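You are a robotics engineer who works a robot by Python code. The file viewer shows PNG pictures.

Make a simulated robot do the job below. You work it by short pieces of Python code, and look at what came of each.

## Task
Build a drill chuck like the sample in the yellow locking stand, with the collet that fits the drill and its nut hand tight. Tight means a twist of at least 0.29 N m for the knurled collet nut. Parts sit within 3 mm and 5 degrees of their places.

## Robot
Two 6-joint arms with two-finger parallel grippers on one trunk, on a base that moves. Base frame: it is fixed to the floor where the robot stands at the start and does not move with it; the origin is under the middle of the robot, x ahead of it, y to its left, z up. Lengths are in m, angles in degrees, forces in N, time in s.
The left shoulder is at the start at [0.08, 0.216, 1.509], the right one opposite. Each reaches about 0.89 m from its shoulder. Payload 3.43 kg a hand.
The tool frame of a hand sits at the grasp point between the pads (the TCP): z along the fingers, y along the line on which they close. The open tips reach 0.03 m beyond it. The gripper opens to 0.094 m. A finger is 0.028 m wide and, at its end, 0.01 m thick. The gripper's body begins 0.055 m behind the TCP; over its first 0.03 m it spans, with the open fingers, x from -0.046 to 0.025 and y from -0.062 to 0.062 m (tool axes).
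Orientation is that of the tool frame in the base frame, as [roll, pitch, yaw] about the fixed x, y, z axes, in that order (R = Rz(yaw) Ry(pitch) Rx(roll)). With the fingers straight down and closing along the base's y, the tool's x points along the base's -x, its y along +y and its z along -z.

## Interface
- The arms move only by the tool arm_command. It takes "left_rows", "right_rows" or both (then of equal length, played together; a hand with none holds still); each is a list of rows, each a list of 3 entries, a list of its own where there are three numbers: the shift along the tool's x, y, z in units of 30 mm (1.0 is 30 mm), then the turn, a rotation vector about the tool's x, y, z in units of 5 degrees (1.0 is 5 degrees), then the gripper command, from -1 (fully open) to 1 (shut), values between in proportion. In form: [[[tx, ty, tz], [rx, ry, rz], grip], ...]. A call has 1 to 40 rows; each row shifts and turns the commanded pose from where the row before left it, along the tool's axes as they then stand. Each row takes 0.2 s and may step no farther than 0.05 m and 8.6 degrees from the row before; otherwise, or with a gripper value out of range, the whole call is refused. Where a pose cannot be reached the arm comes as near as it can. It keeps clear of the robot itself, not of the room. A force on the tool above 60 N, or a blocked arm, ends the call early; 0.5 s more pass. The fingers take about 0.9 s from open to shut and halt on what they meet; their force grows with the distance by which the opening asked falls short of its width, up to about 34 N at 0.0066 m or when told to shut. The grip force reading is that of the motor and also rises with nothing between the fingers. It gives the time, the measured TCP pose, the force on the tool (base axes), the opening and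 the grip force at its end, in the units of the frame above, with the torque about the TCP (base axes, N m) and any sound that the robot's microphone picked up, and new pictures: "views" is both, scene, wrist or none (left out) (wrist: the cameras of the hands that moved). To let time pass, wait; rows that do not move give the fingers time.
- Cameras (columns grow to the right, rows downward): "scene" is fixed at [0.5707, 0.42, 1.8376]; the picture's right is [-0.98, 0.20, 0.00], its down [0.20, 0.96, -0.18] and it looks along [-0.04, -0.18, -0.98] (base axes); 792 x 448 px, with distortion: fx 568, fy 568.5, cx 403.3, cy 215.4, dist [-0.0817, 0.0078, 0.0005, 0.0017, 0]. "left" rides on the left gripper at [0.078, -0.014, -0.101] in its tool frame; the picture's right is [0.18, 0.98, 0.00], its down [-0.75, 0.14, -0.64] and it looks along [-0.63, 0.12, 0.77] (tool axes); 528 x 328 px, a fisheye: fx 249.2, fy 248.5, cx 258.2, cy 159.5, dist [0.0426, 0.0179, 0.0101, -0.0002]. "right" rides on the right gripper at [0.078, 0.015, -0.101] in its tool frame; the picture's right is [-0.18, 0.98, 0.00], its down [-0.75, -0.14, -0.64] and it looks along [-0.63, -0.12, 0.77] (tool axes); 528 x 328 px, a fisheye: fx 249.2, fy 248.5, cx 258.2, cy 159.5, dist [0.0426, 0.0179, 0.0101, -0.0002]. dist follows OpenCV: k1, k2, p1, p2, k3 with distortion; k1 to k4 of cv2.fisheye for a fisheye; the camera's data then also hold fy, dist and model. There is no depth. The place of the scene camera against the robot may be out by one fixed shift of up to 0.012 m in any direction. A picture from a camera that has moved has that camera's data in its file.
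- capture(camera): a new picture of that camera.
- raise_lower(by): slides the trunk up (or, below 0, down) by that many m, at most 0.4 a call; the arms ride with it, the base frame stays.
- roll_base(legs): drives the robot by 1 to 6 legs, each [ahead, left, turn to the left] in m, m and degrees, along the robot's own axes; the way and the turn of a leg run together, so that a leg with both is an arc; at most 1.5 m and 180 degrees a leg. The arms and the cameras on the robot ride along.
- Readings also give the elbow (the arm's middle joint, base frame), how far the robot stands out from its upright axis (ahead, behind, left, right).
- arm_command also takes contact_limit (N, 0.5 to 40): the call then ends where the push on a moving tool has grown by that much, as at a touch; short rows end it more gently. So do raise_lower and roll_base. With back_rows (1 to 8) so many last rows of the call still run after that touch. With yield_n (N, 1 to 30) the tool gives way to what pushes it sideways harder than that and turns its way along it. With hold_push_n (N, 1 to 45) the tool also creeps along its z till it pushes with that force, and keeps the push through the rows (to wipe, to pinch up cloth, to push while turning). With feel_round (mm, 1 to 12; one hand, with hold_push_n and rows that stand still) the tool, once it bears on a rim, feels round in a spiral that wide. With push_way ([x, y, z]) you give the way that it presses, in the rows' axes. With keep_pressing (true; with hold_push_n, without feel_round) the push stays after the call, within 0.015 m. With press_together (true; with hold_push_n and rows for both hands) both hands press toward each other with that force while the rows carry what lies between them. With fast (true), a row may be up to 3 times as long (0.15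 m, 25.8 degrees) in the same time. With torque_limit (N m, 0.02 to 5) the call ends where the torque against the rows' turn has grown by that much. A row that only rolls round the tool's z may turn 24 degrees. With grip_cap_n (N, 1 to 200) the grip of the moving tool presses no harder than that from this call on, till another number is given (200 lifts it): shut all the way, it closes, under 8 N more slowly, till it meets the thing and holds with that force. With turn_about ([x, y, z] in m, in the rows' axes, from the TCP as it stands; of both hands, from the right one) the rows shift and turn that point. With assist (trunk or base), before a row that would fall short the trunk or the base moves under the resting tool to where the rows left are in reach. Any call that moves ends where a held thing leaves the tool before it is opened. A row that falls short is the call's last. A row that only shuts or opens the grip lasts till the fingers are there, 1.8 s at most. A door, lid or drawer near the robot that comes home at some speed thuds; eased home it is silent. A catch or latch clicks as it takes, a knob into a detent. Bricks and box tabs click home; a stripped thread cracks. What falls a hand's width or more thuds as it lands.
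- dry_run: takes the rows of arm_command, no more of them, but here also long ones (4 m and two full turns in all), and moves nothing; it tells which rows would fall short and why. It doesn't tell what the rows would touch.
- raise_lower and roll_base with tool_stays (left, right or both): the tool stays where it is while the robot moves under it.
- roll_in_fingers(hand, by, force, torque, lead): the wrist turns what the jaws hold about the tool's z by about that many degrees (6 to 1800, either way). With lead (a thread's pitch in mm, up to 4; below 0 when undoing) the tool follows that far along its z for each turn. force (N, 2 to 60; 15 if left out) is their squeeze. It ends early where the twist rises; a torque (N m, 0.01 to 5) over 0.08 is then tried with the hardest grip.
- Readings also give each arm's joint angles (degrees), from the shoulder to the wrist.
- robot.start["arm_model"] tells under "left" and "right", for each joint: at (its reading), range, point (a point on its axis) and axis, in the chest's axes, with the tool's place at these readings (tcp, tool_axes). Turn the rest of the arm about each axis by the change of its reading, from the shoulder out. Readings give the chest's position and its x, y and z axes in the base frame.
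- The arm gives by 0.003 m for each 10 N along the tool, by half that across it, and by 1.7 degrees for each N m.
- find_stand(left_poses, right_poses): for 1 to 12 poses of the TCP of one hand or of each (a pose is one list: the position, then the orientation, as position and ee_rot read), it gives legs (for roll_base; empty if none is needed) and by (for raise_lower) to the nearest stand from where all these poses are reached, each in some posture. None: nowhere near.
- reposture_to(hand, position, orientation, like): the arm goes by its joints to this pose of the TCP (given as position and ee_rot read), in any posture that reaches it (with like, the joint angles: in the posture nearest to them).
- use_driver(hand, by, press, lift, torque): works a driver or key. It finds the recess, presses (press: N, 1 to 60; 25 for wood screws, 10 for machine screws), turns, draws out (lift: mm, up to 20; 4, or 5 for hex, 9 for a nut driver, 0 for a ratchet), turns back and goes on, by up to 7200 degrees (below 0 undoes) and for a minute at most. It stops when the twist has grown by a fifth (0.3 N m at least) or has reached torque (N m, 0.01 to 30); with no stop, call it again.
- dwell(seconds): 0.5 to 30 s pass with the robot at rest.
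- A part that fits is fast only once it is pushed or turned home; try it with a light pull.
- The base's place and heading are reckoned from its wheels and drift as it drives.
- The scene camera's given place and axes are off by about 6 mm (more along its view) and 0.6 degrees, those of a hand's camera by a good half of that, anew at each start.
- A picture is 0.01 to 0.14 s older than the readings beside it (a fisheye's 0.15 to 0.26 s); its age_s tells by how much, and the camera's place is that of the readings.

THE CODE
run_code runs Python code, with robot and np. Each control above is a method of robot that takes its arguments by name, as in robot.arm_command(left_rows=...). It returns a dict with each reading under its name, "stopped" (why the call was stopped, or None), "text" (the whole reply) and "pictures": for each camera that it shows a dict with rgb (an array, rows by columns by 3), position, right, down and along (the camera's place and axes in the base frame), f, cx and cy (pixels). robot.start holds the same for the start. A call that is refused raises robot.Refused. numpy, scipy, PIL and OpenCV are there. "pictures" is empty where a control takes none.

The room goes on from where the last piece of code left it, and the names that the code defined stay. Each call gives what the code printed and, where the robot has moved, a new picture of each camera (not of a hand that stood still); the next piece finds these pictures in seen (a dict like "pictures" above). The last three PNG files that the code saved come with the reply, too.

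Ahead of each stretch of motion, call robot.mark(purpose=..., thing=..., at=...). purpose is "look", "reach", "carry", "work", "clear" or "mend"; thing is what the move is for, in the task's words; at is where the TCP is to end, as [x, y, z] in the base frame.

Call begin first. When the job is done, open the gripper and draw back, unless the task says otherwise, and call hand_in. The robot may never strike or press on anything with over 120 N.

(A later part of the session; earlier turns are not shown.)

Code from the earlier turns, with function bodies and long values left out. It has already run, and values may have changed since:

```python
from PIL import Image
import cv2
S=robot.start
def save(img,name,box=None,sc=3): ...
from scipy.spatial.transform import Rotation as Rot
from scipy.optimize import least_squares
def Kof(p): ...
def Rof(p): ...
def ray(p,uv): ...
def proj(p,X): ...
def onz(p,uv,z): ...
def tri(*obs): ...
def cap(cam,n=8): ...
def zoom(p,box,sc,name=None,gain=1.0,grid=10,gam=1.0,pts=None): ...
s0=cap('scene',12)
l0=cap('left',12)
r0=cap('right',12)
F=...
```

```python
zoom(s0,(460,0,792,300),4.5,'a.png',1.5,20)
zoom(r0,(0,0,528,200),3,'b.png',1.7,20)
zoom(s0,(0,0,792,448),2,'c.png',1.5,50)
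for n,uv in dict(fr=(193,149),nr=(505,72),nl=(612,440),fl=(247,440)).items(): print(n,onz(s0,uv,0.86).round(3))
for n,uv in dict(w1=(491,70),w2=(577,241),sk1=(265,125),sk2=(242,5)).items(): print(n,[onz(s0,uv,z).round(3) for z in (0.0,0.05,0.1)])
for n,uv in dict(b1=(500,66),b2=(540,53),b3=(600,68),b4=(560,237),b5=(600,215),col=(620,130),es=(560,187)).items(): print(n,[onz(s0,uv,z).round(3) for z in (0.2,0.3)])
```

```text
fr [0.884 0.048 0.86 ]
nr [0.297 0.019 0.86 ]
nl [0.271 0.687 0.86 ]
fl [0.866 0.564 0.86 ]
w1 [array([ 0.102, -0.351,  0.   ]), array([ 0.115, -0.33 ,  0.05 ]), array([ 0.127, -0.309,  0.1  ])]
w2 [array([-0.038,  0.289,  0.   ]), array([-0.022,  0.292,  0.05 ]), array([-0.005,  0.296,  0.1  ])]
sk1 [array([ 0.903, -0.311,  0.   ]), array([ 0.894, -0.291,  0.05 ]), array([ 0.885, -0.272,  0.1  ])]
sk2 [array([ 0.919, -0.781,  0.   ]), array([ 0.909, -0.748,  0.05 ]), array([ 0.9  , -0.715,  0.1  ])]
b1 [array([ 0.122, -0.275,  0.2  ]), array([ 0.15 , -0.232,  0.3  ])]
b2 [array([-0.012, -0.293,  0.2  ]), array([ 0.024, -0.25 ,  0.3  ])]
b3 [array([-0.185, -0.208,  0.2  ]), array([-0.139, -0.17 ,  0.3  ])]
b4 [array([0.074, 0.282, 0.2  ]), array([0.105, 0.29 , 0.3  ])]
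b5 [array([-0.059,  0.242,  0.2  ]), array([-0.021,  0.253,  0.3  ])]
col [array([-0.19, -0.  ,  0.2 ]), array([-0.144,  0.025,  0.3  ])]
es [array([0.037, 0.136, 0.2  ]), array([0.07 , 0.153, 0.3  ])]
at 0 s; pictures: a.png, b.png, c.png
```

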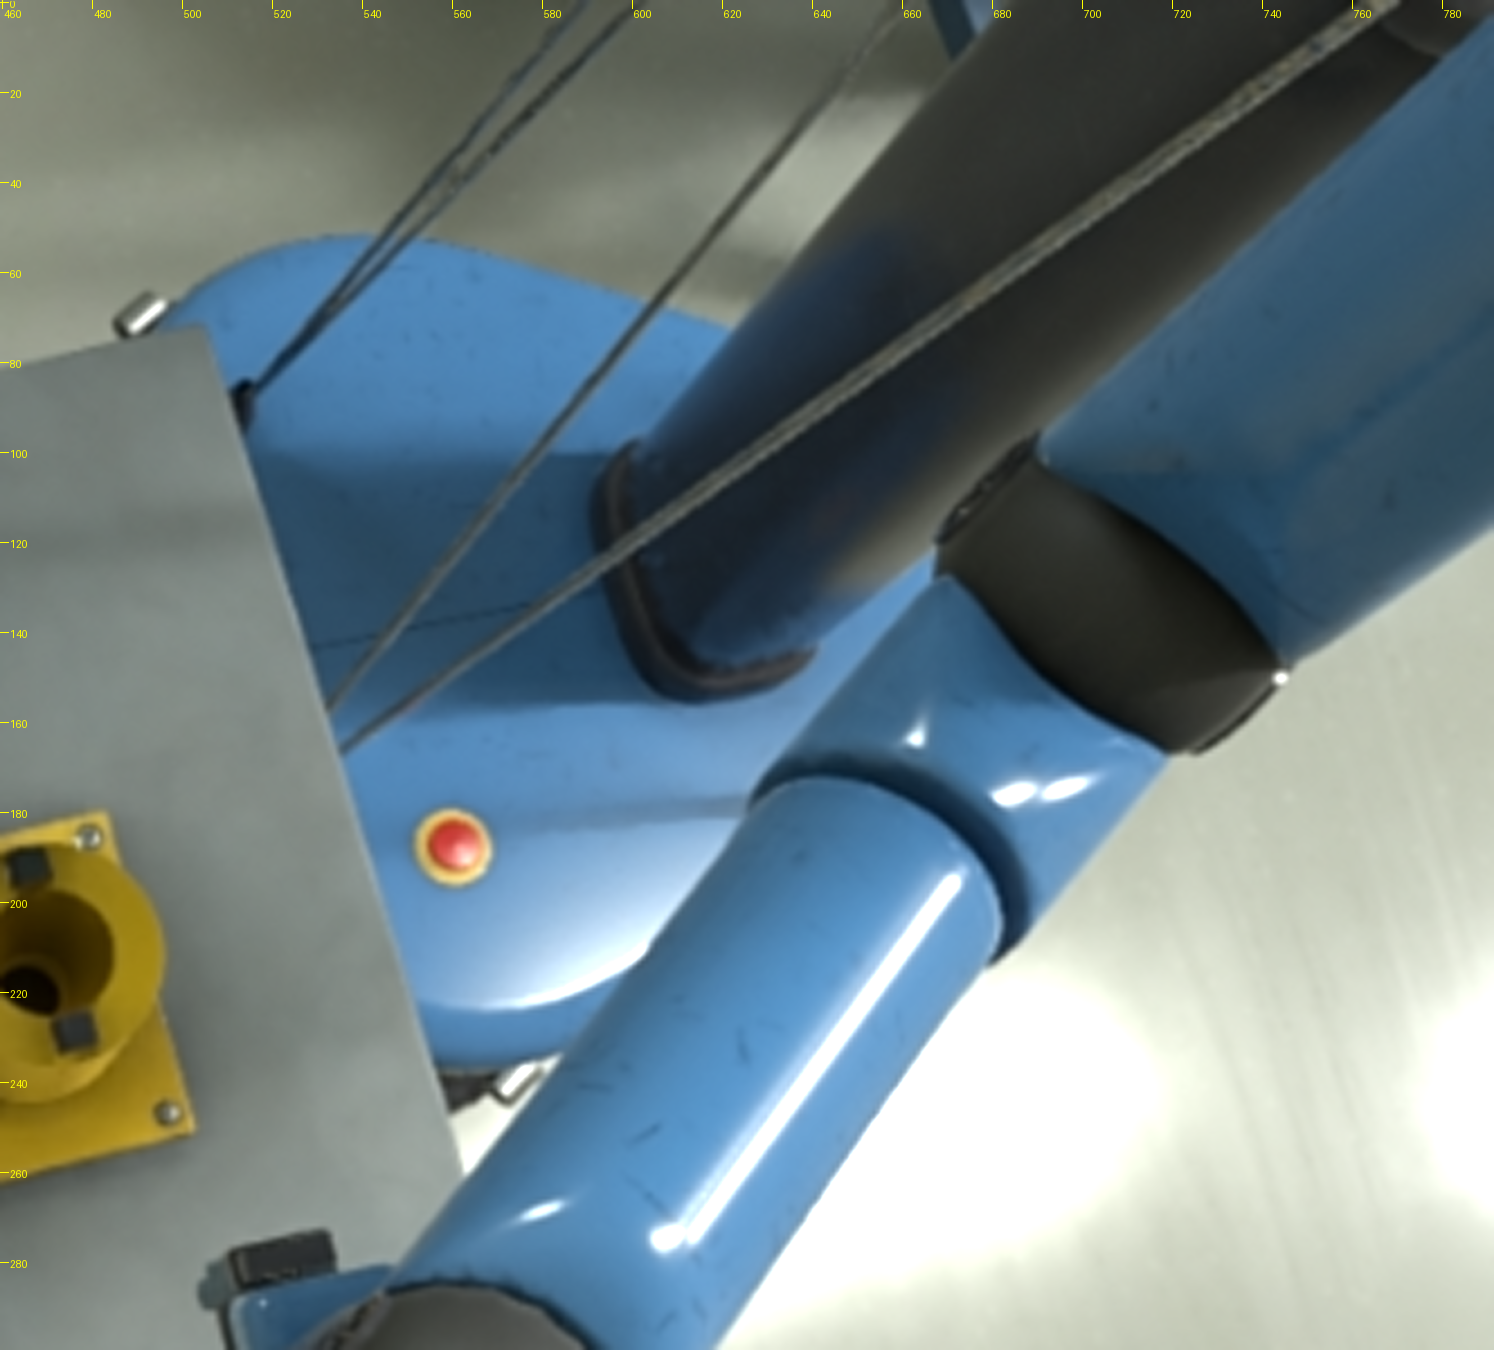

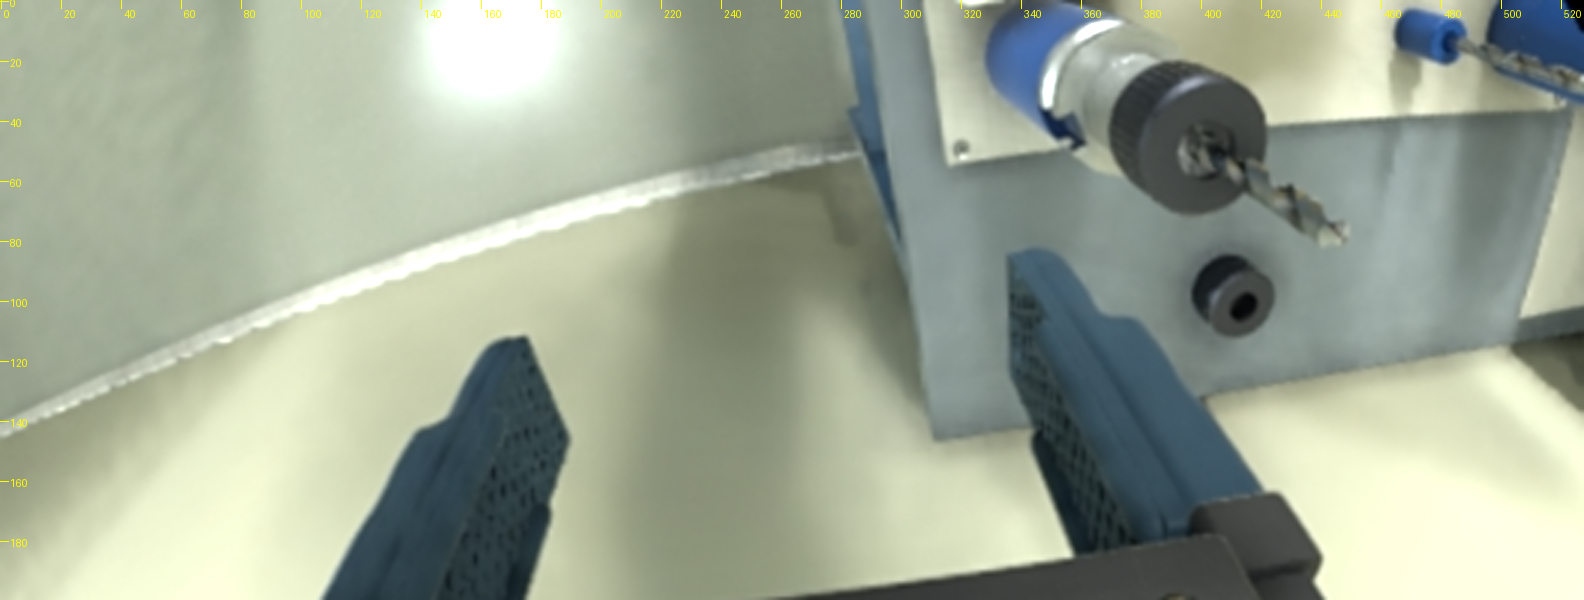

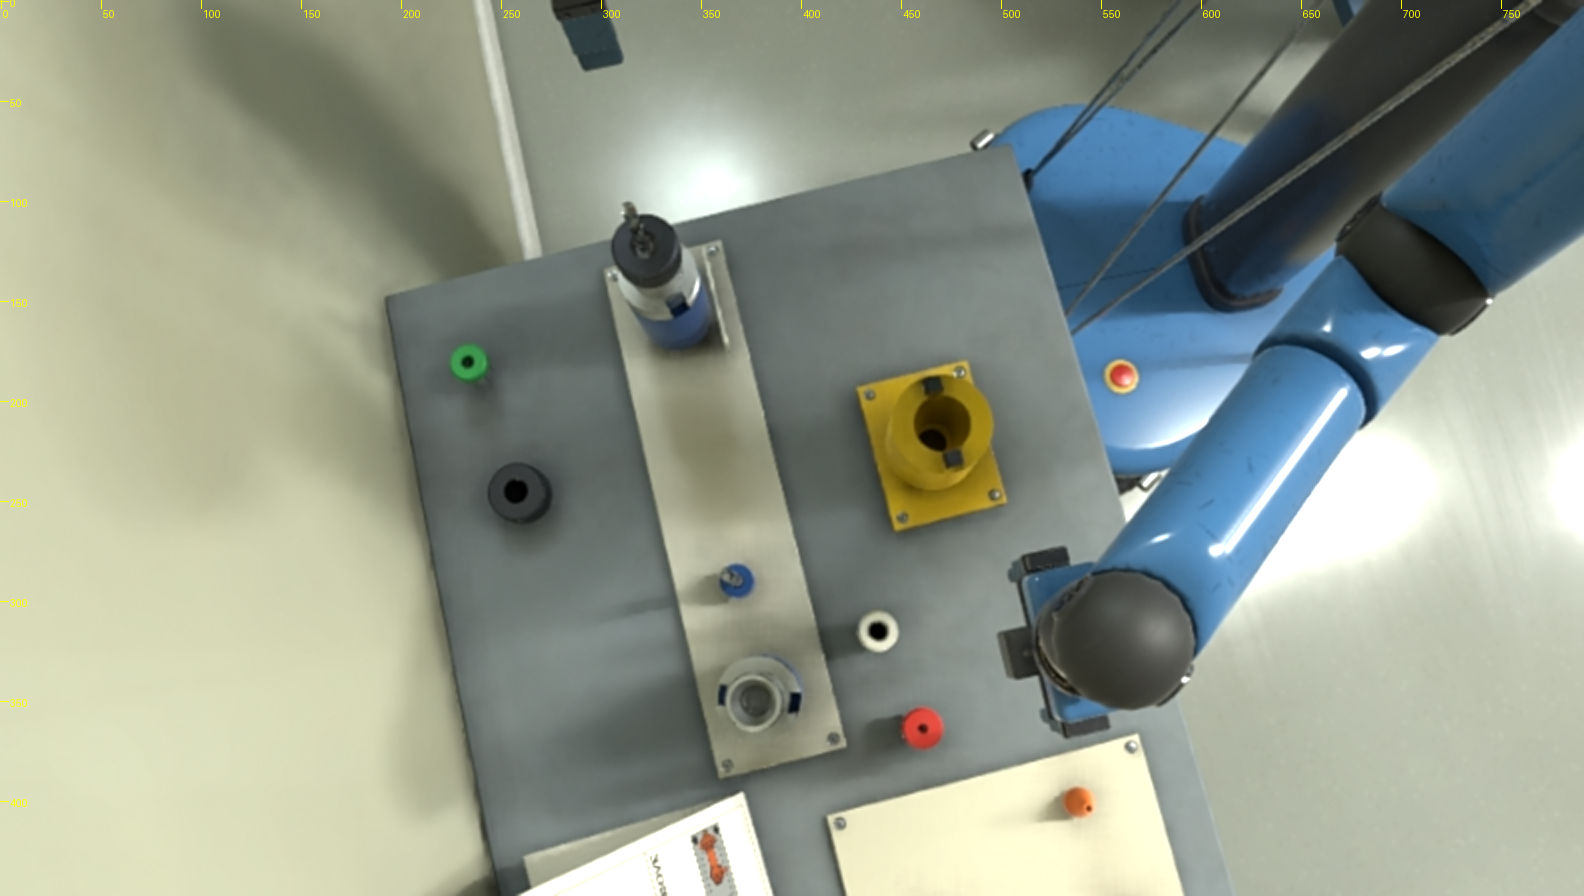

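```python
def adj(p,d):
    q=dict(p); R=Rot.from_rotvec(d[3:6]).as_matrix()@Rof(p)
    q['position']=np.array(p['position'])+d[:3]; q['right'],q['down'],q['along']=R.T; return q
F['pl_nr']=[(s0,(566,372.5)),(l0,(378.3,22))]
F['pl_fr']=[(s0,(419.5,411.3)),(l0,(310.4,196.3))]
F['ys_far_r']=[(s0,(434.4,196.8))]
names=list(F); cams=[s0,l0,r0]
def ci(p): return [i for i,c in enumerate(cams) if c is p][0]
X0=np.array([tri(*F[n])[0] if len(F[n])>1 else onz(*F[n][0],0.87) for n in names])
def res(x):
    D=x[:18].reshape(3,6); X=dict(zip(names,x[18:].reshape(-1,3))); C=[adj(c,d) for c,d in zip(cams,D)]
    r=[]
    for n in names:
        for p,uv in F[n]: r+=list((proj(C[ci(p)],X[n])-uv)/(1.5 if n in('hole','stip','rack_fl') else 0.5))
    r+=list(D[0,:3]/0.008)+list(D[0,3:]/0.008)
    for d in D[1:]: r+=list(d[:3]/0.0025)+list(d[3:]/0.005)
    for g in (['ys_near_r','ys_near_l','ys_far_l','ys_far_r'],['rack_nl','rack_nr','rack_fr','rack_fl'],['keyR','keyL'],['white','red','green'],['pl_nr','pl_fr']):
        z=np.array([X[n][2] for n in g]); r+=list((z-z.mean())/0.0003)
    return np.array(r)
sol=least_squares(res,np.r_[np.zeros(18),X0.ravel()])
print(sol.cost); D=sol.x[:18].reshape(3,6); print(np.c_[D[:,:3]*1000,np.degrees(D[:,3:])].round(2))
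XB=dict(zip(names,sol.x[18:].reshape(-1,3)))
for n in names: print(n,XB[n].round(4))
sA,lA,rA=[adj(c,d) for c,d in zip(cams,D)]
for z in (1.0,1.02,1.04): print('holder top',onz(sA,(375.8,351.1),z).round(4), np.linalg.norm(onz(sA,(375.8,336.8),z)-onz(sA,(375.8,365.4),z)))
for z in (0.96,0.98): 
    a,b=onz(sA,(360.7,347),z),onz(sA,(396.7,351),z); print('slots',(a+b)/2,np.degrees(np.arctan2(*(a-b)[[1,0]])))
k=XB['keyL']-XB['keyR'];print(np.degrees(np.arctan2(k[1],k[0])))
```

```text
14.925687970621494
[[-0.24 -7.39 -4.93  0.   -0.78 -0.51]
 [-2.26  0.59  1.23 -0.49 -0.2   0.21]
 [ 2.29  0.13 -0.75 -0.1  -0.23 -0.22]]
ys_near_r [0.4066 0.2162 0.8658]
ys_near_l [0.402  0.3271 0.8657]
ys_far_l [0.4833 0.3299 0.8657]
keyR [0.4442 0.2411 0.9668]
keyL [0.4426 0.3008 0.9668]
hole [0.4452 0.2728 0.9568]
white [0.5257 0.4184 0.8909]
red [0.5077 0.502  0.8909]
green [0.8215 0.1224 0.8908]
rack_nl [0.58   0.4976 0.8572]
rack_nr [0.5963 0.0581 0.8572]
rack_fr [0.6881 0.0616 0.8572]
rack_fl [0.6717 0.5006 0.8572]
nut [0.8007 0.2401 0.8813]
snut [0.6396 0.1095 1.0433]
stip [0.6391 0.1098 1.1159]
dpot [0.6305 0.3539 0.8929]
pl_nr [0.3376 0.5573 0.8565]
pl_fr [0.5891 0.5661 0.8564]
ys_far_r [0.4869 0.2192 0.8657]
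holder top [0.6301 0.4488 1.    ] 0.040322721758242495
holder top [0.6286 0.4479 1.02  ] 0.0393542004337184
holder top [0.6272 0.4471 1.04  ] 0.038385679109194236
slots [0.62805786 0.4484084  0.96      ] -18.133538565969076
slots [0.62673772 0.44758795 0.98      ] -18.133538565969005
91.51503881408473
at 0 s; pictures: none, as the robot has not moved
```

```python
def circ(c,r,z,n=60):
    t=np.linspace(0,2*np.pi,n,endpoint=False); return np.c_[c[0]+r*np.cos(t),c[1]+r*np.sin(t),np.full(n,z)]
sc_=XB['snut'][:2]
P=np.vstack([circ(sc_,r,z) for r,z in [(0.025,1.042),(0.025,1.013),(0.0315,0.975),(0.0315,0.95),(0.03,0.855)]])
zoom(rA,(300,0,460,100),9,'a.png',1.7,pts=proj(rA,P))
zoom(lA,(0,160,90,280),9,'b.png',1.7,pts=proj(lA,P))
AM=S['arm_model']
def fk(hand,q):
    m=AM[hand]; T=np.eye(4); pts=[]
    for i in range(7):
        a=np.array(m['axis'][i]); p=np.array(m['point'][i]); pts.append((T@np.r_[p,1])[:3])
        if np.linalg.norm(a)<.5: continue
        R=Rot.from_rotvec(a/np.linalg.norm(a)*np.radians(q[i]-m['at'][i])).as_matrix()
        A=np.eye(4);A[:3,:3]=R;A[:3,3]=p-R@p;T=T@A
    return (T@np.r_[m['tcp'],1])[:3],T[:3,:3]@np.array(m['tool_axes']).T,np.array(pts)
def ik(hand,pos,R,base=(0,0,0),cz=1.508,q0=None):
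    Rb=Rot.from_euler('z',base[2],degrees=True).as_matrix(); o=np.array([base[0],base[1],cz])
    p=Rb.T@(np.array(pos)-o); Rr=Rb.T@R
    q0=np.array(AM[hand]['at'] if q0 is None else q0,float)
    def f(q):
        a,b,_=fk(hand,q); return np.r_[(a-p)*1000,np.degrees(Rot.from_matrix(b.T@Rr).as_rotvec())*3,q[2]]
    s=least_squares(f,q0); return s.x.round(1),round(float(np.sqrt(2*s.cost)),1),(fk(hand,s.x)[2]@Rb.T+o)
R0=np.diag([-1.,1,-1])
def ori(head,tilt=0):  # head: where the hand camera faces; tilt: fingers lean that way
    return Rot.from_euler('z',head,degrees=True).as_matrix()@Rot.from_euler('y',-tilt,degrees=True).as_matrix()@R0
for p,h,t in [((0.629,0.448,1.02),60,25),((0.629,0.448,1.14),60,25),((0.59,0.39,1.11),60,25),((0.53,0.36,1.145),25,25),((0.444,0.271,1.145),-10,25),((0.444,0.271,1.025),-10,25)]:
    print(p,ik('left',p,ori(h,t))[:2])
B=(0.40,-0.33,85)
for p,h,cz in [((0.8215,0.1224,0.905),20,1.508),((0.8215,0.1224,1.04),20,1.508),((0.80,0.24,0.9),20,1.46),((0.6305,0.354,0.97),90,1.40),((0.444,0.271,1.16),90,1.508),((0.444,0.271,1.05),90,1.508)]:
    print(p,ik('right',p,ori(h),B,cz)[:2])
```

```text
(0.629, 0.448, 1.02) (array([ 17.3,  29.4,  -0. ,  66.3, -17.1, -77.4,  43.8]), 0.0)
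(0.629, 0.448, 1.14) (array([ 17.3,  32.7,   0. ,  82.6, -16.8, -96.1,  38.1]), 0.0)
(0.59, 0.39, 1.11) (array([ 12. ,  23.1,  -0. ,  93. , -18.5, -98.3,  42.4]), 0.0)
(0.53, 0.36, 1.145) (array([  16.2,   12.6,   -0. ,  115.8,   -3.8, -103.6,    7.1]), 0.0)
(0.444, 0.271, 1.145) (array([  14.2,   -1.5,    0. ,  133.7,   10.5, -108.8,  -18.7]), 0.0)
(0.444, 0.271, 1.025) (array([ 14.2,  -9.8,   0. , 118.3,  10. , -85.6, -22.9]), 0.0)
(0.8215, 0.1224, 0.905) (array([ 22. ,  14.2,   0. ,  72.3,  -0. , -86.6,  43. ]), 0.0)
(0.8215, 0.1224, 1.04) (array([  22. ,   15. ,    0. ,   95.7,   -0. , -110.6,   43. ]), 0.0)
(0.8, 0.24, 0.9) (array([ 14.3,  32.9,   0. ,  50.9,  -0. , -83.8,  50.7]), 0.0)
(0.6305, 0.354, 0.97) (array([ -4.2,  51. ,  -0. ,  41.1,  -0. , -92. ,  -0.8]), 0.0)
(0.444, 0.271, 1.16) (array([ -23.2,   41.3,   -0. ,   74.5,    0. , -115.8,   18.2]), 0.0)
(0.444, 0.271, 1.05) (array([-23.2,  37.4,   0. ,  61.5,   0. , -98.9,  18.2]), 0.0)
at 0 s; pictures: a.png, b.png
```

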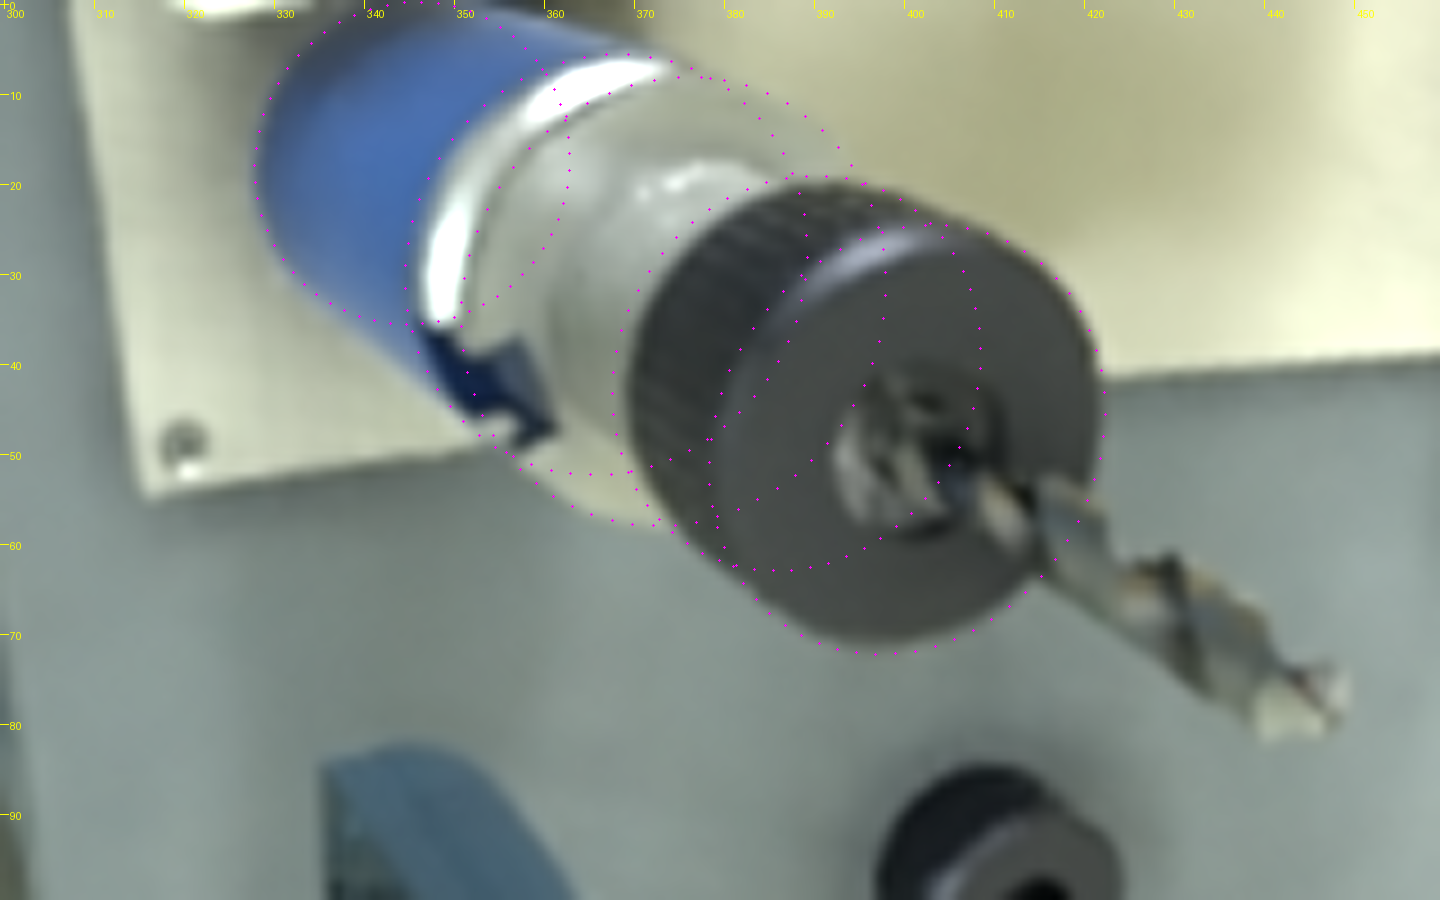

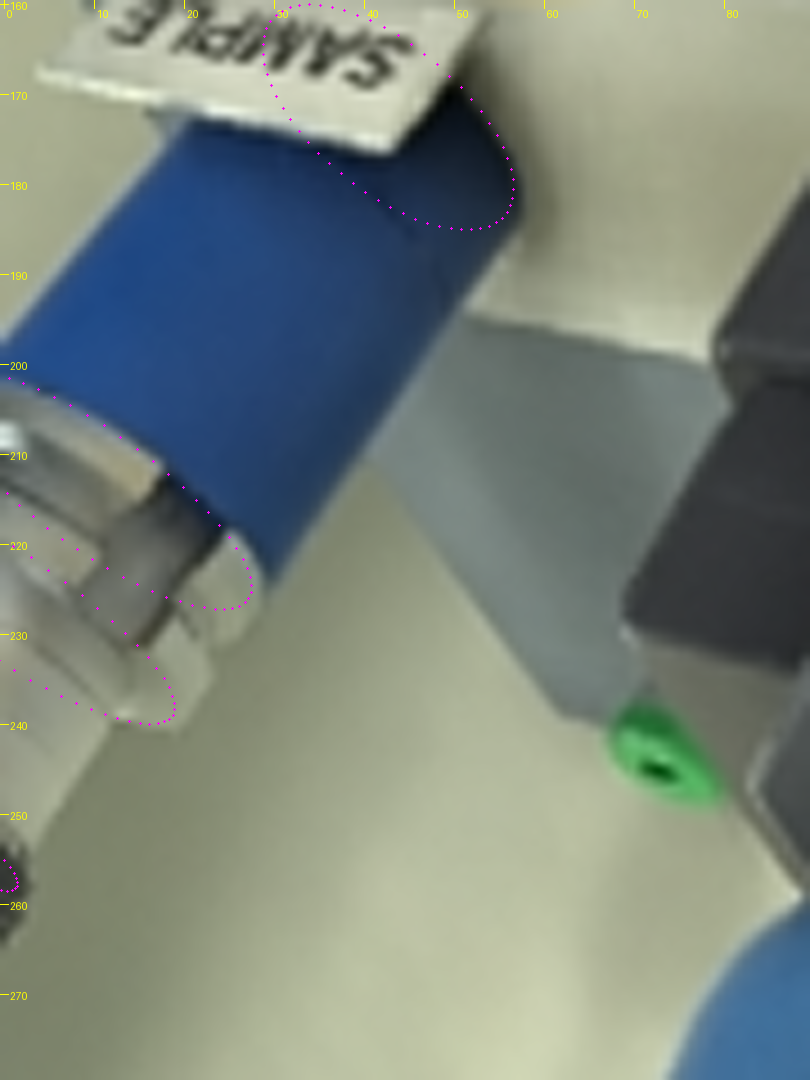

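```python
from scipy.interpolate import CubicSpline, PchipInterpolator
from scipy.spatial.transform import Slerp
ST=dict(S)
def upd(r):
    for k,v in r.items():
        if k!='pictures': ST[k]=v
    return r
def pose(h): return np.array(ST[h+'_position'],float),Rot.from_euler('xyz',ST[h+'_ee_rot'],degrees=True).as_matrix()
G={'left':-1.0,'right':-1.0}
def gw(w): return float(np.clip(1-2*w/0.094,-1,1))
def plan(h,wps,grip=None,v=0.035,w=7.0,start=None,gfrom=0.0):
    p0,Rs=start or pose(h)
    P=np.array([p0]+[np.array(a,float) for a,_ in wps]); Rl=[Rs]
    for _,b in wps: Rl.append(Rl[-1] if b is None else b)
    Rr=Rot.from_matrix(np.array(Rl))
    c=np.maximum(np.linalg.norm(np.diff(P,axis=0),axis=1)/v,np.degrees((Rr[:-1].inv()*Rr[1:]).magnitude())/w)+1e-6
    s=np.r_[0,np.cumsum(c)]; T=s[-1]
    n=int(np.ceil(T))+(2 if T>3 else 1 if T>1 else 0)
    sp=np.minimum(1,np.minimum(np.arange(1,n+1),np.arange(n,0,-1))/(3 if T>3 else 2)); u=np.clip(np.cumsum(sp)/sp.sum()*T,0,T)
    pp=PchipInterpolator(s,P)(u); RR=Slerp(s,Rr)(u).as_matrix()
    g=G[h] if grip is None else grip
    rows=[];p,R=p0,Rs
    for i,(a,b) in enumerate(zip(pp,RR)):
        rows.append([(R.T@(a-p)/0.03).tolist(),(np.degrees(Rot.from_matrix(R.T@b).as_rotvec())/5).tolist(),g if i>=gfrom*n else G[h]]); p,R=a,b
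    return rows
def rep(h,r):
    print(h,'t',r.get('clock'),'stop',r['stopped'],'p',r[h+'_position'],'rot',r[h+'_ee_rot'],'F',r[h+'_ft_force'],'T',r[h+'_wrist_torque'],'w',r[h+'_gripper_width'],'gf',r[h+'_gripper_force'],'cz',r['chest position'][2])
def run(h,rows,**k):
    r=upd(robot.arm_command(**{h+'_rows':rows},**k)); G[h]=rows[-1][2]; rep(h,r); return r
def go(h,wps,grip=None,v=0.035,w=7.0,gfrom=0.0,**k): return run(h,plan(h,wps,grip,v,w,gfrom=gfrom),**k)
MOUNT={}
for h,c in (('left',l0),('right',r0)):
    p,R=pose(h); MOUNT[h]=(R.T@(c['position']-p),R.T@Rof(c),c); print(MOUNT[h][0])
def vcam(h,p,R):
    t,M,c=MOUNT[h]; q=dict(c); q['position']=np.array(p)+R@t; q['right'],q['down'],q['along']=(R@M).T; return q
for p,hd,t in [((0.52,0.425,1.09),25,12),((0.54,0.42,1.085),20,14),((0.56,0.42,1.09),35,16),((0.614,0.422,1.085),60,25)]:
    c=vcam('left',p,ori(hd,t)); print(p,hd,proj(c,[(0.629,0.448,1.03),(0.629,0.448,0.95),(0.6305,0.354,0.89),(0.6305,0.354,0.99),(0.8215,0.122,0.89),XB['white']]).round().tolist())
```

```text
[ 0.07757372 -0.01552638 -0.09949201]
[ 0.0775  0.0151 -0.1003]
(0.52, 0.425, 1.09) 25 [[217.0, 171.0], [227.0, 117.0], [171.0, 55.0], [142.0, 104.0], [22.0, 85.0], [259.0, 16.0]]
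(0.54, 0.42, 1.085) 20 [[240.0, 165.0], [247.0, 108.0], [183.0, 48.0], [157.0, 99.0], [35.0, 90.0], [274.0, 1.0]]
(0.56, 0.42, 1.09) 35 [[230.0, 142.0], [239.0, 84.0], [183.0, 8.0], [152.0, 55.0], [-3.0, 23.0], [292.0, -17.0]]
(0.614, 0.422, 1.085) 60 [[259.0, 103.0], [266.0, 37.0], [233.0, -80.0], [206.0, -41.0], [-76.0, -184.0], [364.0, -42.0]]
at 0 s; pictures: none, as the robot has not moved
```

```python
robot.mark(purpose='reach',thing='chuck body (tool holder)',at=[0.629,0.448,1.02])
r=go('left',[((0.545,0.42,1.09),ori(22,14))])
l1=cap('left',12)
zoom(l1,(0,0,528,328),3,'a.png',1.5,20)
zoom(l1,(130,10,300,200),6,'b.png',1.5)
```

```text
left t 1.9 stop None p [0.545, 0.4218, 1.0895] rot [-179.6, 14.3, -157.7] F [0.2, 0.2, -0.1] T [-0.03, 0.03, 0.0] w 0.0939 gf 0.0 cz 1.5079
at 2 s; pictures: scene, left, a.png, b.png
```

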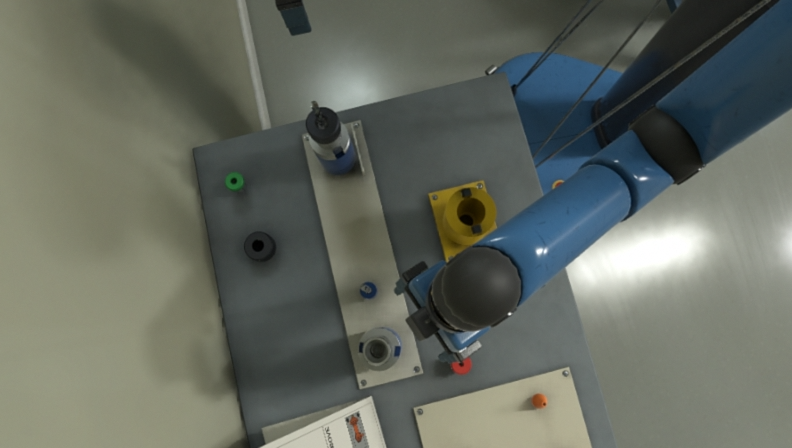

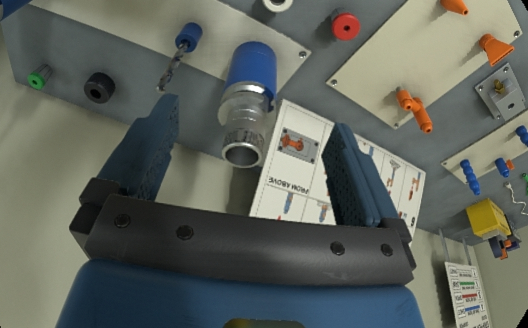

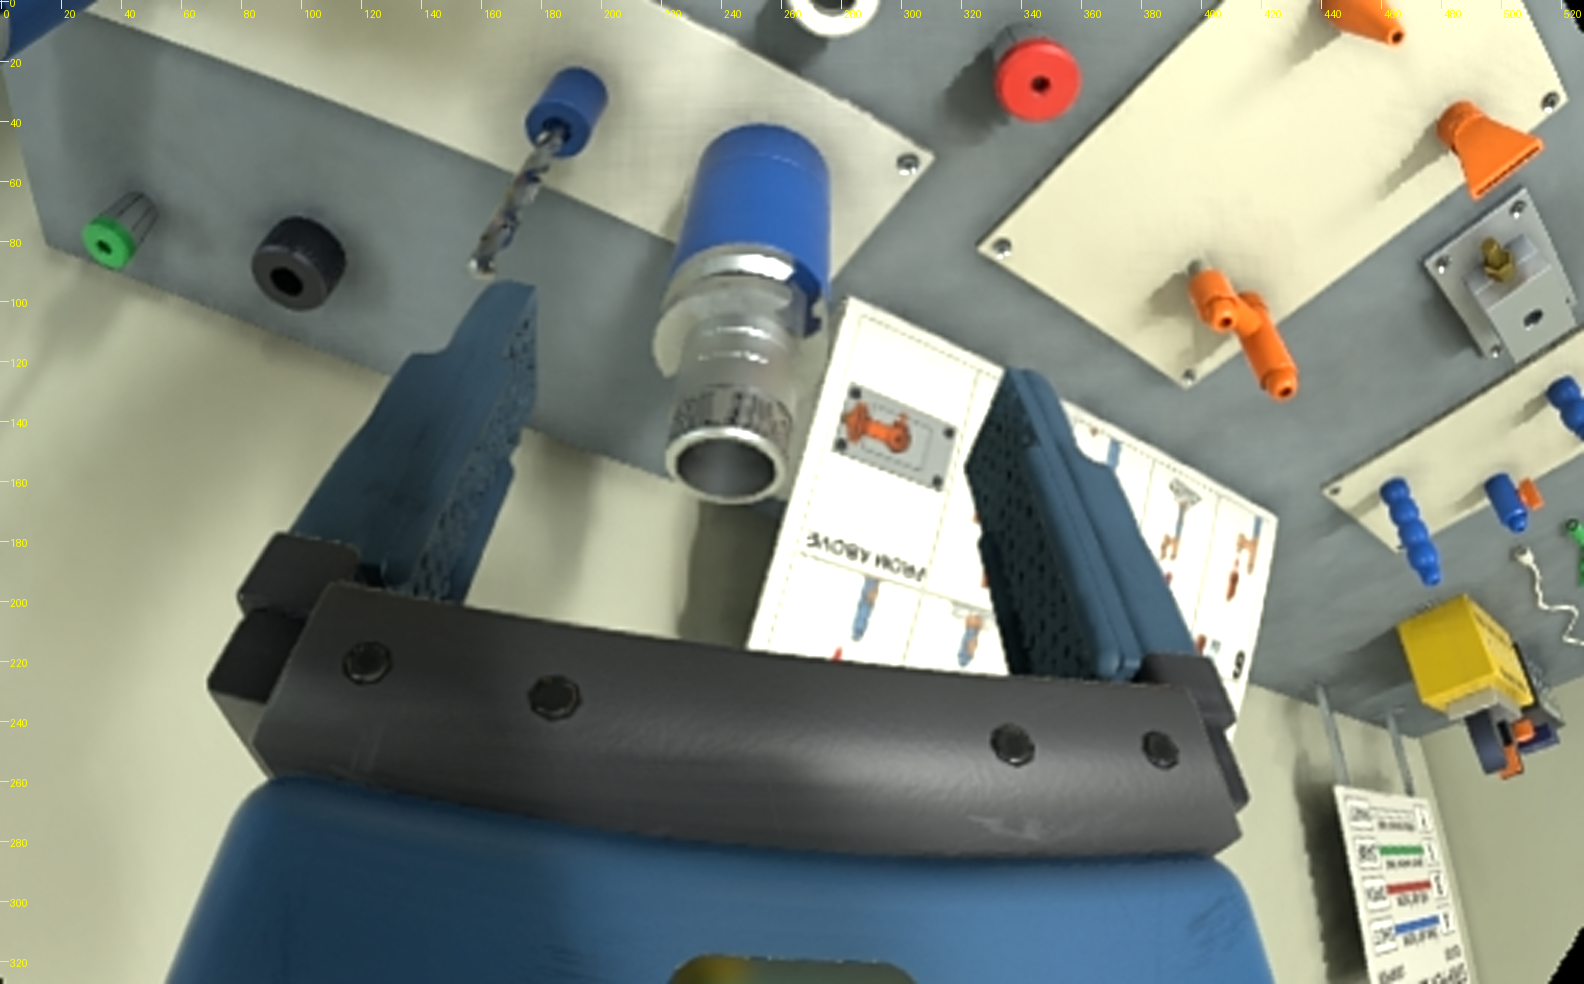

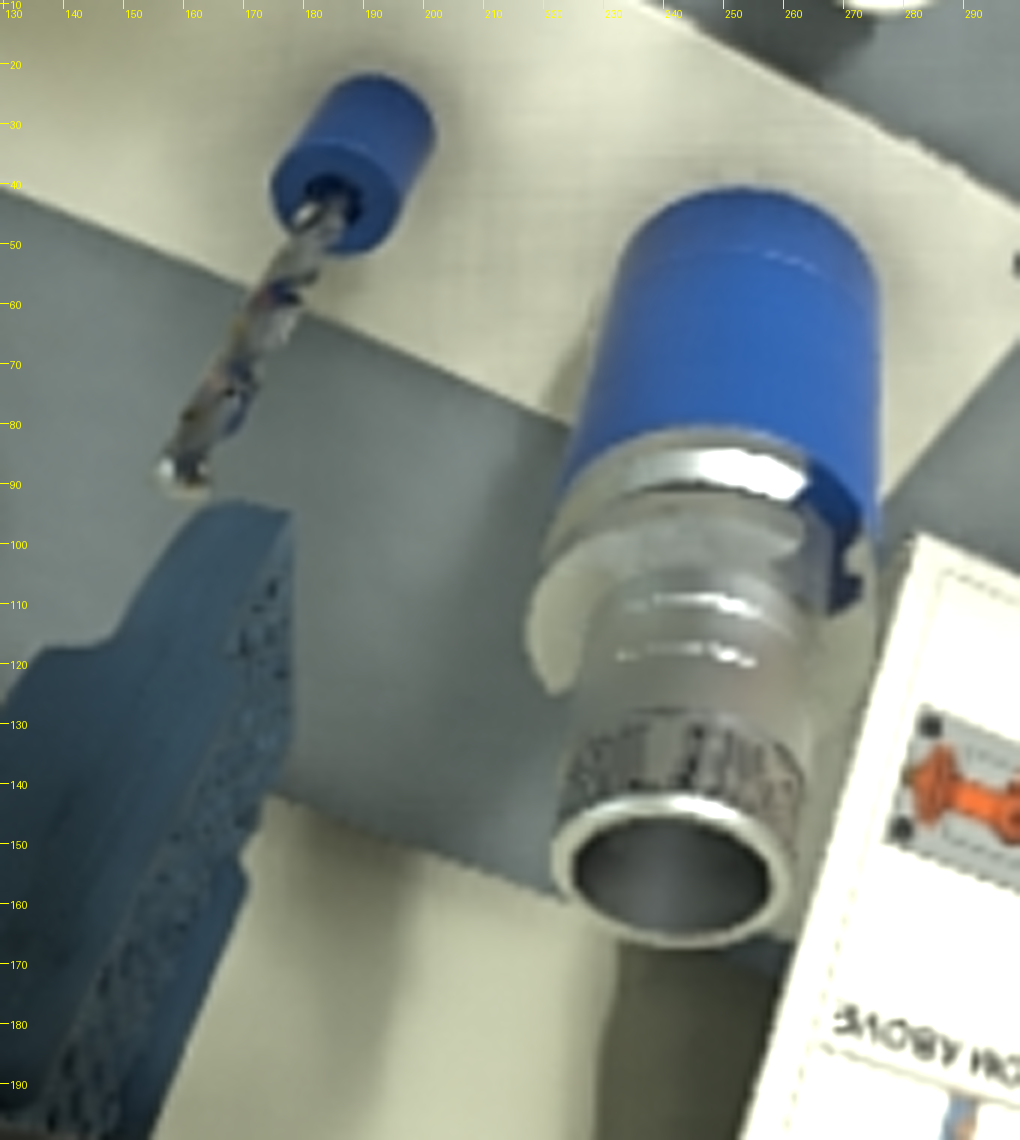

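```python
p,R=pose('left'); print(R.T@(l1['position']-p), np.degrees(Rot.from_matrix((R.T@Rof(l1))@MOUNT['left'][1].T).as_rotvec()))
print(ST['left_joint angles'], fk('left',ST['left_joint angles'])[0]+ST['chest position'], ST['robot x, y, heading'], ST['chest position'])
print(l1['r'].keys())
def mosaic(items,name,half=12,sc=14,gain=1.5,cols=4):
    ims=[]
    for p,(u,v) in items:
        H,W=p['rgb'].shape[:2]; x0=int(np.clip(round(u)-half,0,W-2*half)); y0=int(np.clip(round(v)-half,0,H-2*half))
        ims.append(zoom(p,(x0,y0,x0+2*half,y0+2*half),sc,None,gain,5,pts=[(u,v)]))
    w=ims[0].width; M=Image.new('RGB',(w*cols,w*(-(-len(ims)//cols))))
    for i,im in enumerate(ims): M.paste(im,(w*(i%cols),w*(i//cols)))
    M.save(name)
mosaic([(l1,uv) for uv in [(346.3,27.6),(302.2,54.3),(333.7,81.8),(516.3,33.6),(34,81.6),(94.8,93.2),(160,89),(184.6,42.7),(178,95),(177.5,135),(335,122.5),(321.5,155)]],'a.png',gain=1.3)
```

```text
[ 0.07689458 -0.01541678 -0.10029864] [-0.2330646   0.18656196  0.05363203]
[24.2, 19.9, 0.0, 96.7, 0.8, -102.3, -1.7] [0.54480939 0.42185371 1.09055318] [0.0003, 0.0029, -0.1] [-0.0006, 0.0001, 1.5079]
dict_keys(['stopped', 'text', 'taken'])
at 2 s; pictures: a.png
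```

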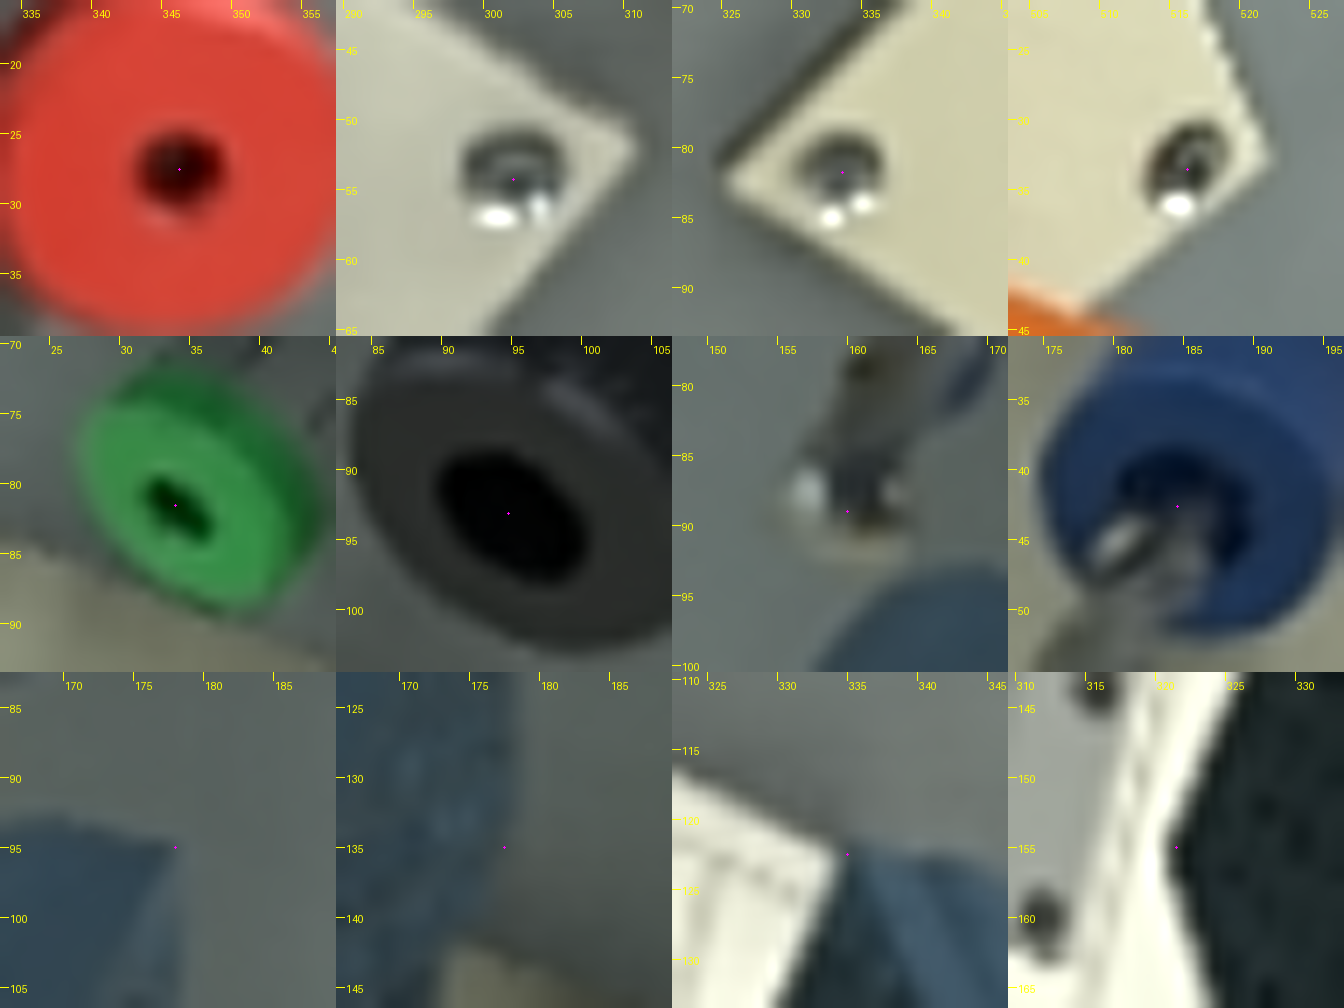

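```python
from scipy.ndimage import map_coordinates, gaussian_filter1d
TC={'left':dict(position=np.array([0.0777,-0.0145,-0.1005]),M=None),'right':dict(position=np.array([0.0777,0.0148,-0.1005]),M=None)}
p,R=pose('left'); Ml=Rot.from_matrix([MOUNT['left'][1],R.T@Rof(l1)]).mean().as_matrix()
def toolcam(h):
    q=dict(MOUNT[h][2]); q['position']=TC[h]['position']; q['right'],q['down'],q['along']=(Ml if h=='left' else MOUNT[h][1]).T; return q
tl=toolcam('left')
for uv in [(178,95),(177.5,135),(334.5,122),(321,155)]: print(uv,onz(tl,uv,0.03).round(4))
def ony(p,uv,y):
    d=ray(p,uv);return p['position']+d*(y-p['position'][1])/d[1]
def symm(p,a,b):
    da,db=ray(p,a),ray(p,b); o=p['position']; m=np.array([1,-1,1])
    t=np.linalg.lstsq(np.c_[da,-db*m],o*m-o,rcond=None)[0]; return (o+da*t[0]).round(4),(o+db*t[1]).round(4)
print(symm(tl,(178,95),(334.5,122)),symm(tl,(177.5,135),(321,155)),symm(tl,(122,220.3),(386.5,249.3)),symm(tl,(184.3,231.7),(337.2,247.8)),symm(tl,(108.5,193.7),(395.5,228.7)),sep='\n')
def edges(p,c,r,z,arc=(0,360),n=48,rng=2.5,sign=0,ch=None):
    im=p['f32'].mean(2) if ch is None else p['f32']@np.array(ch,float)
    out=[]
    for a in np.radians(np.linspace(arc[0],arc[1],n,endpoint=False)):
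        e=np.array([np.cos(a),np.sin(a),0]); t=np.array([-e[1],e[0],0]); X=np.array([c[0],c[1],z])+r*e
        u=proj(p,X); tt=proj(p,X+1e-4*t)-u; nn=np.array([tt[1],-tt[0]]); nn/=np.linalg.norm(nn)
        if nn@(proj(p,X+1e-4*e)-u)<0: nn=-nn
        s=np.arange(-rng-1,rng+1.01,0.1); pts=u+s[:,None]*nn
        if pts.min()<0 or pts[:,0].max()>im.shape[1]-1 or pts[:,1].max()>im.shape[0]-1: continue
        g=gaussian_filter1d(map_coordinates(im,pts[:,::-1].T,order=1),5,order=1)[10:-10]
        g=np.abs(g) if sign==0 else g*sign
        out.append(pts[10+np.argmax(g)])
    return np.array(out)
def fitc(p,uv,z):
    X=onz(p,uv,z)[:,:2]; s=least_squares(lambda x:np.linalg.norm(X-x[:2],axis=1)-x[2],np.r_[X.mean(0),0.02],loss='soft_l1',f_scale=2e-4); return s.x,np.std(s.fun)
c=onz(l1,(241.3,155.2),1.027); e_h1=edges(l1,c,0.016,1.027,sign=1); print(fitc(l1,e_h1,1.027))
c=onz(s0,(375.8,351.1),1.027); e_hs=edges(s0,c,0.016,1.027,sign=1,rng=1.5); print(fitc(s0,e_hs,1.027))
c=onz(l0,(40.5,122),0.955); e_y0=np.vstack([edges(l0,c,0.022,0.955,arc=a,n=20,sign=1,rng=4) for a in((130,260),(-60,30))]); print(fitc(l0,e_y0,0.955))
c=onz(s0,(470.7,211.2),0.955); e_ys=np.vstack([edges(s0,c,0.022,0.955,arc=a,n=20,sign=1) for a in((120,245),(-60,65))]); print(fitc(s0,e_ys,0.955))
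zoom(l1,(210,130,275,175),12,'a.png',pts=e_h1); zoom(l0,(0,80,85,165),10,'b.png',1.6,pts=e_y0)
```

```text
(178, 95) [ 0.0101 -0.0496  0.03  ]
(177.5, 135) [-0.019  -0.0499  0.03  ]
(334.5, 122) [0.0092 0.0468 0.03  ]
(321, 155) [-0.0179  0.0472  0.03  ]
(array([ 0.0024, -0.0536,  0.0448]), array([0.0016, 0.0536, 0.0444]))
(array([-0.0279, -0.0532,  0.0421]), array([-0.0271,  0.0531,  0.0427]))
(array([ 0.0116, -0.0453, -0.0594]), array([ 0.0112,  0.0453, -0.0601]))
(array([ 0.0111, -0.025 , -0.0592]), array([ 0.0108,  0.025 , -0.0596]))
(array([ 0.0104, -0.0549, -0.049 ]), array([ 0.0099,  0.0548, -0.0495]))
(array([0.63011224, 0.4523715 , 0.01586554]), np.float64(0.0004618149641690541))
(array([0.61696304, 0.45546313, 0.01595042]), np.float64(0.00019080479455759548))
(array([0.44668297, 0.2735777 , 0.02228762]), np.float64(0.0002645975185216621))
(array([0.4324353 , 0.27683941, 0.02267149]), np.float64(0.00019800692996688963))
at 2 s; pictures: a.png, b.png
```

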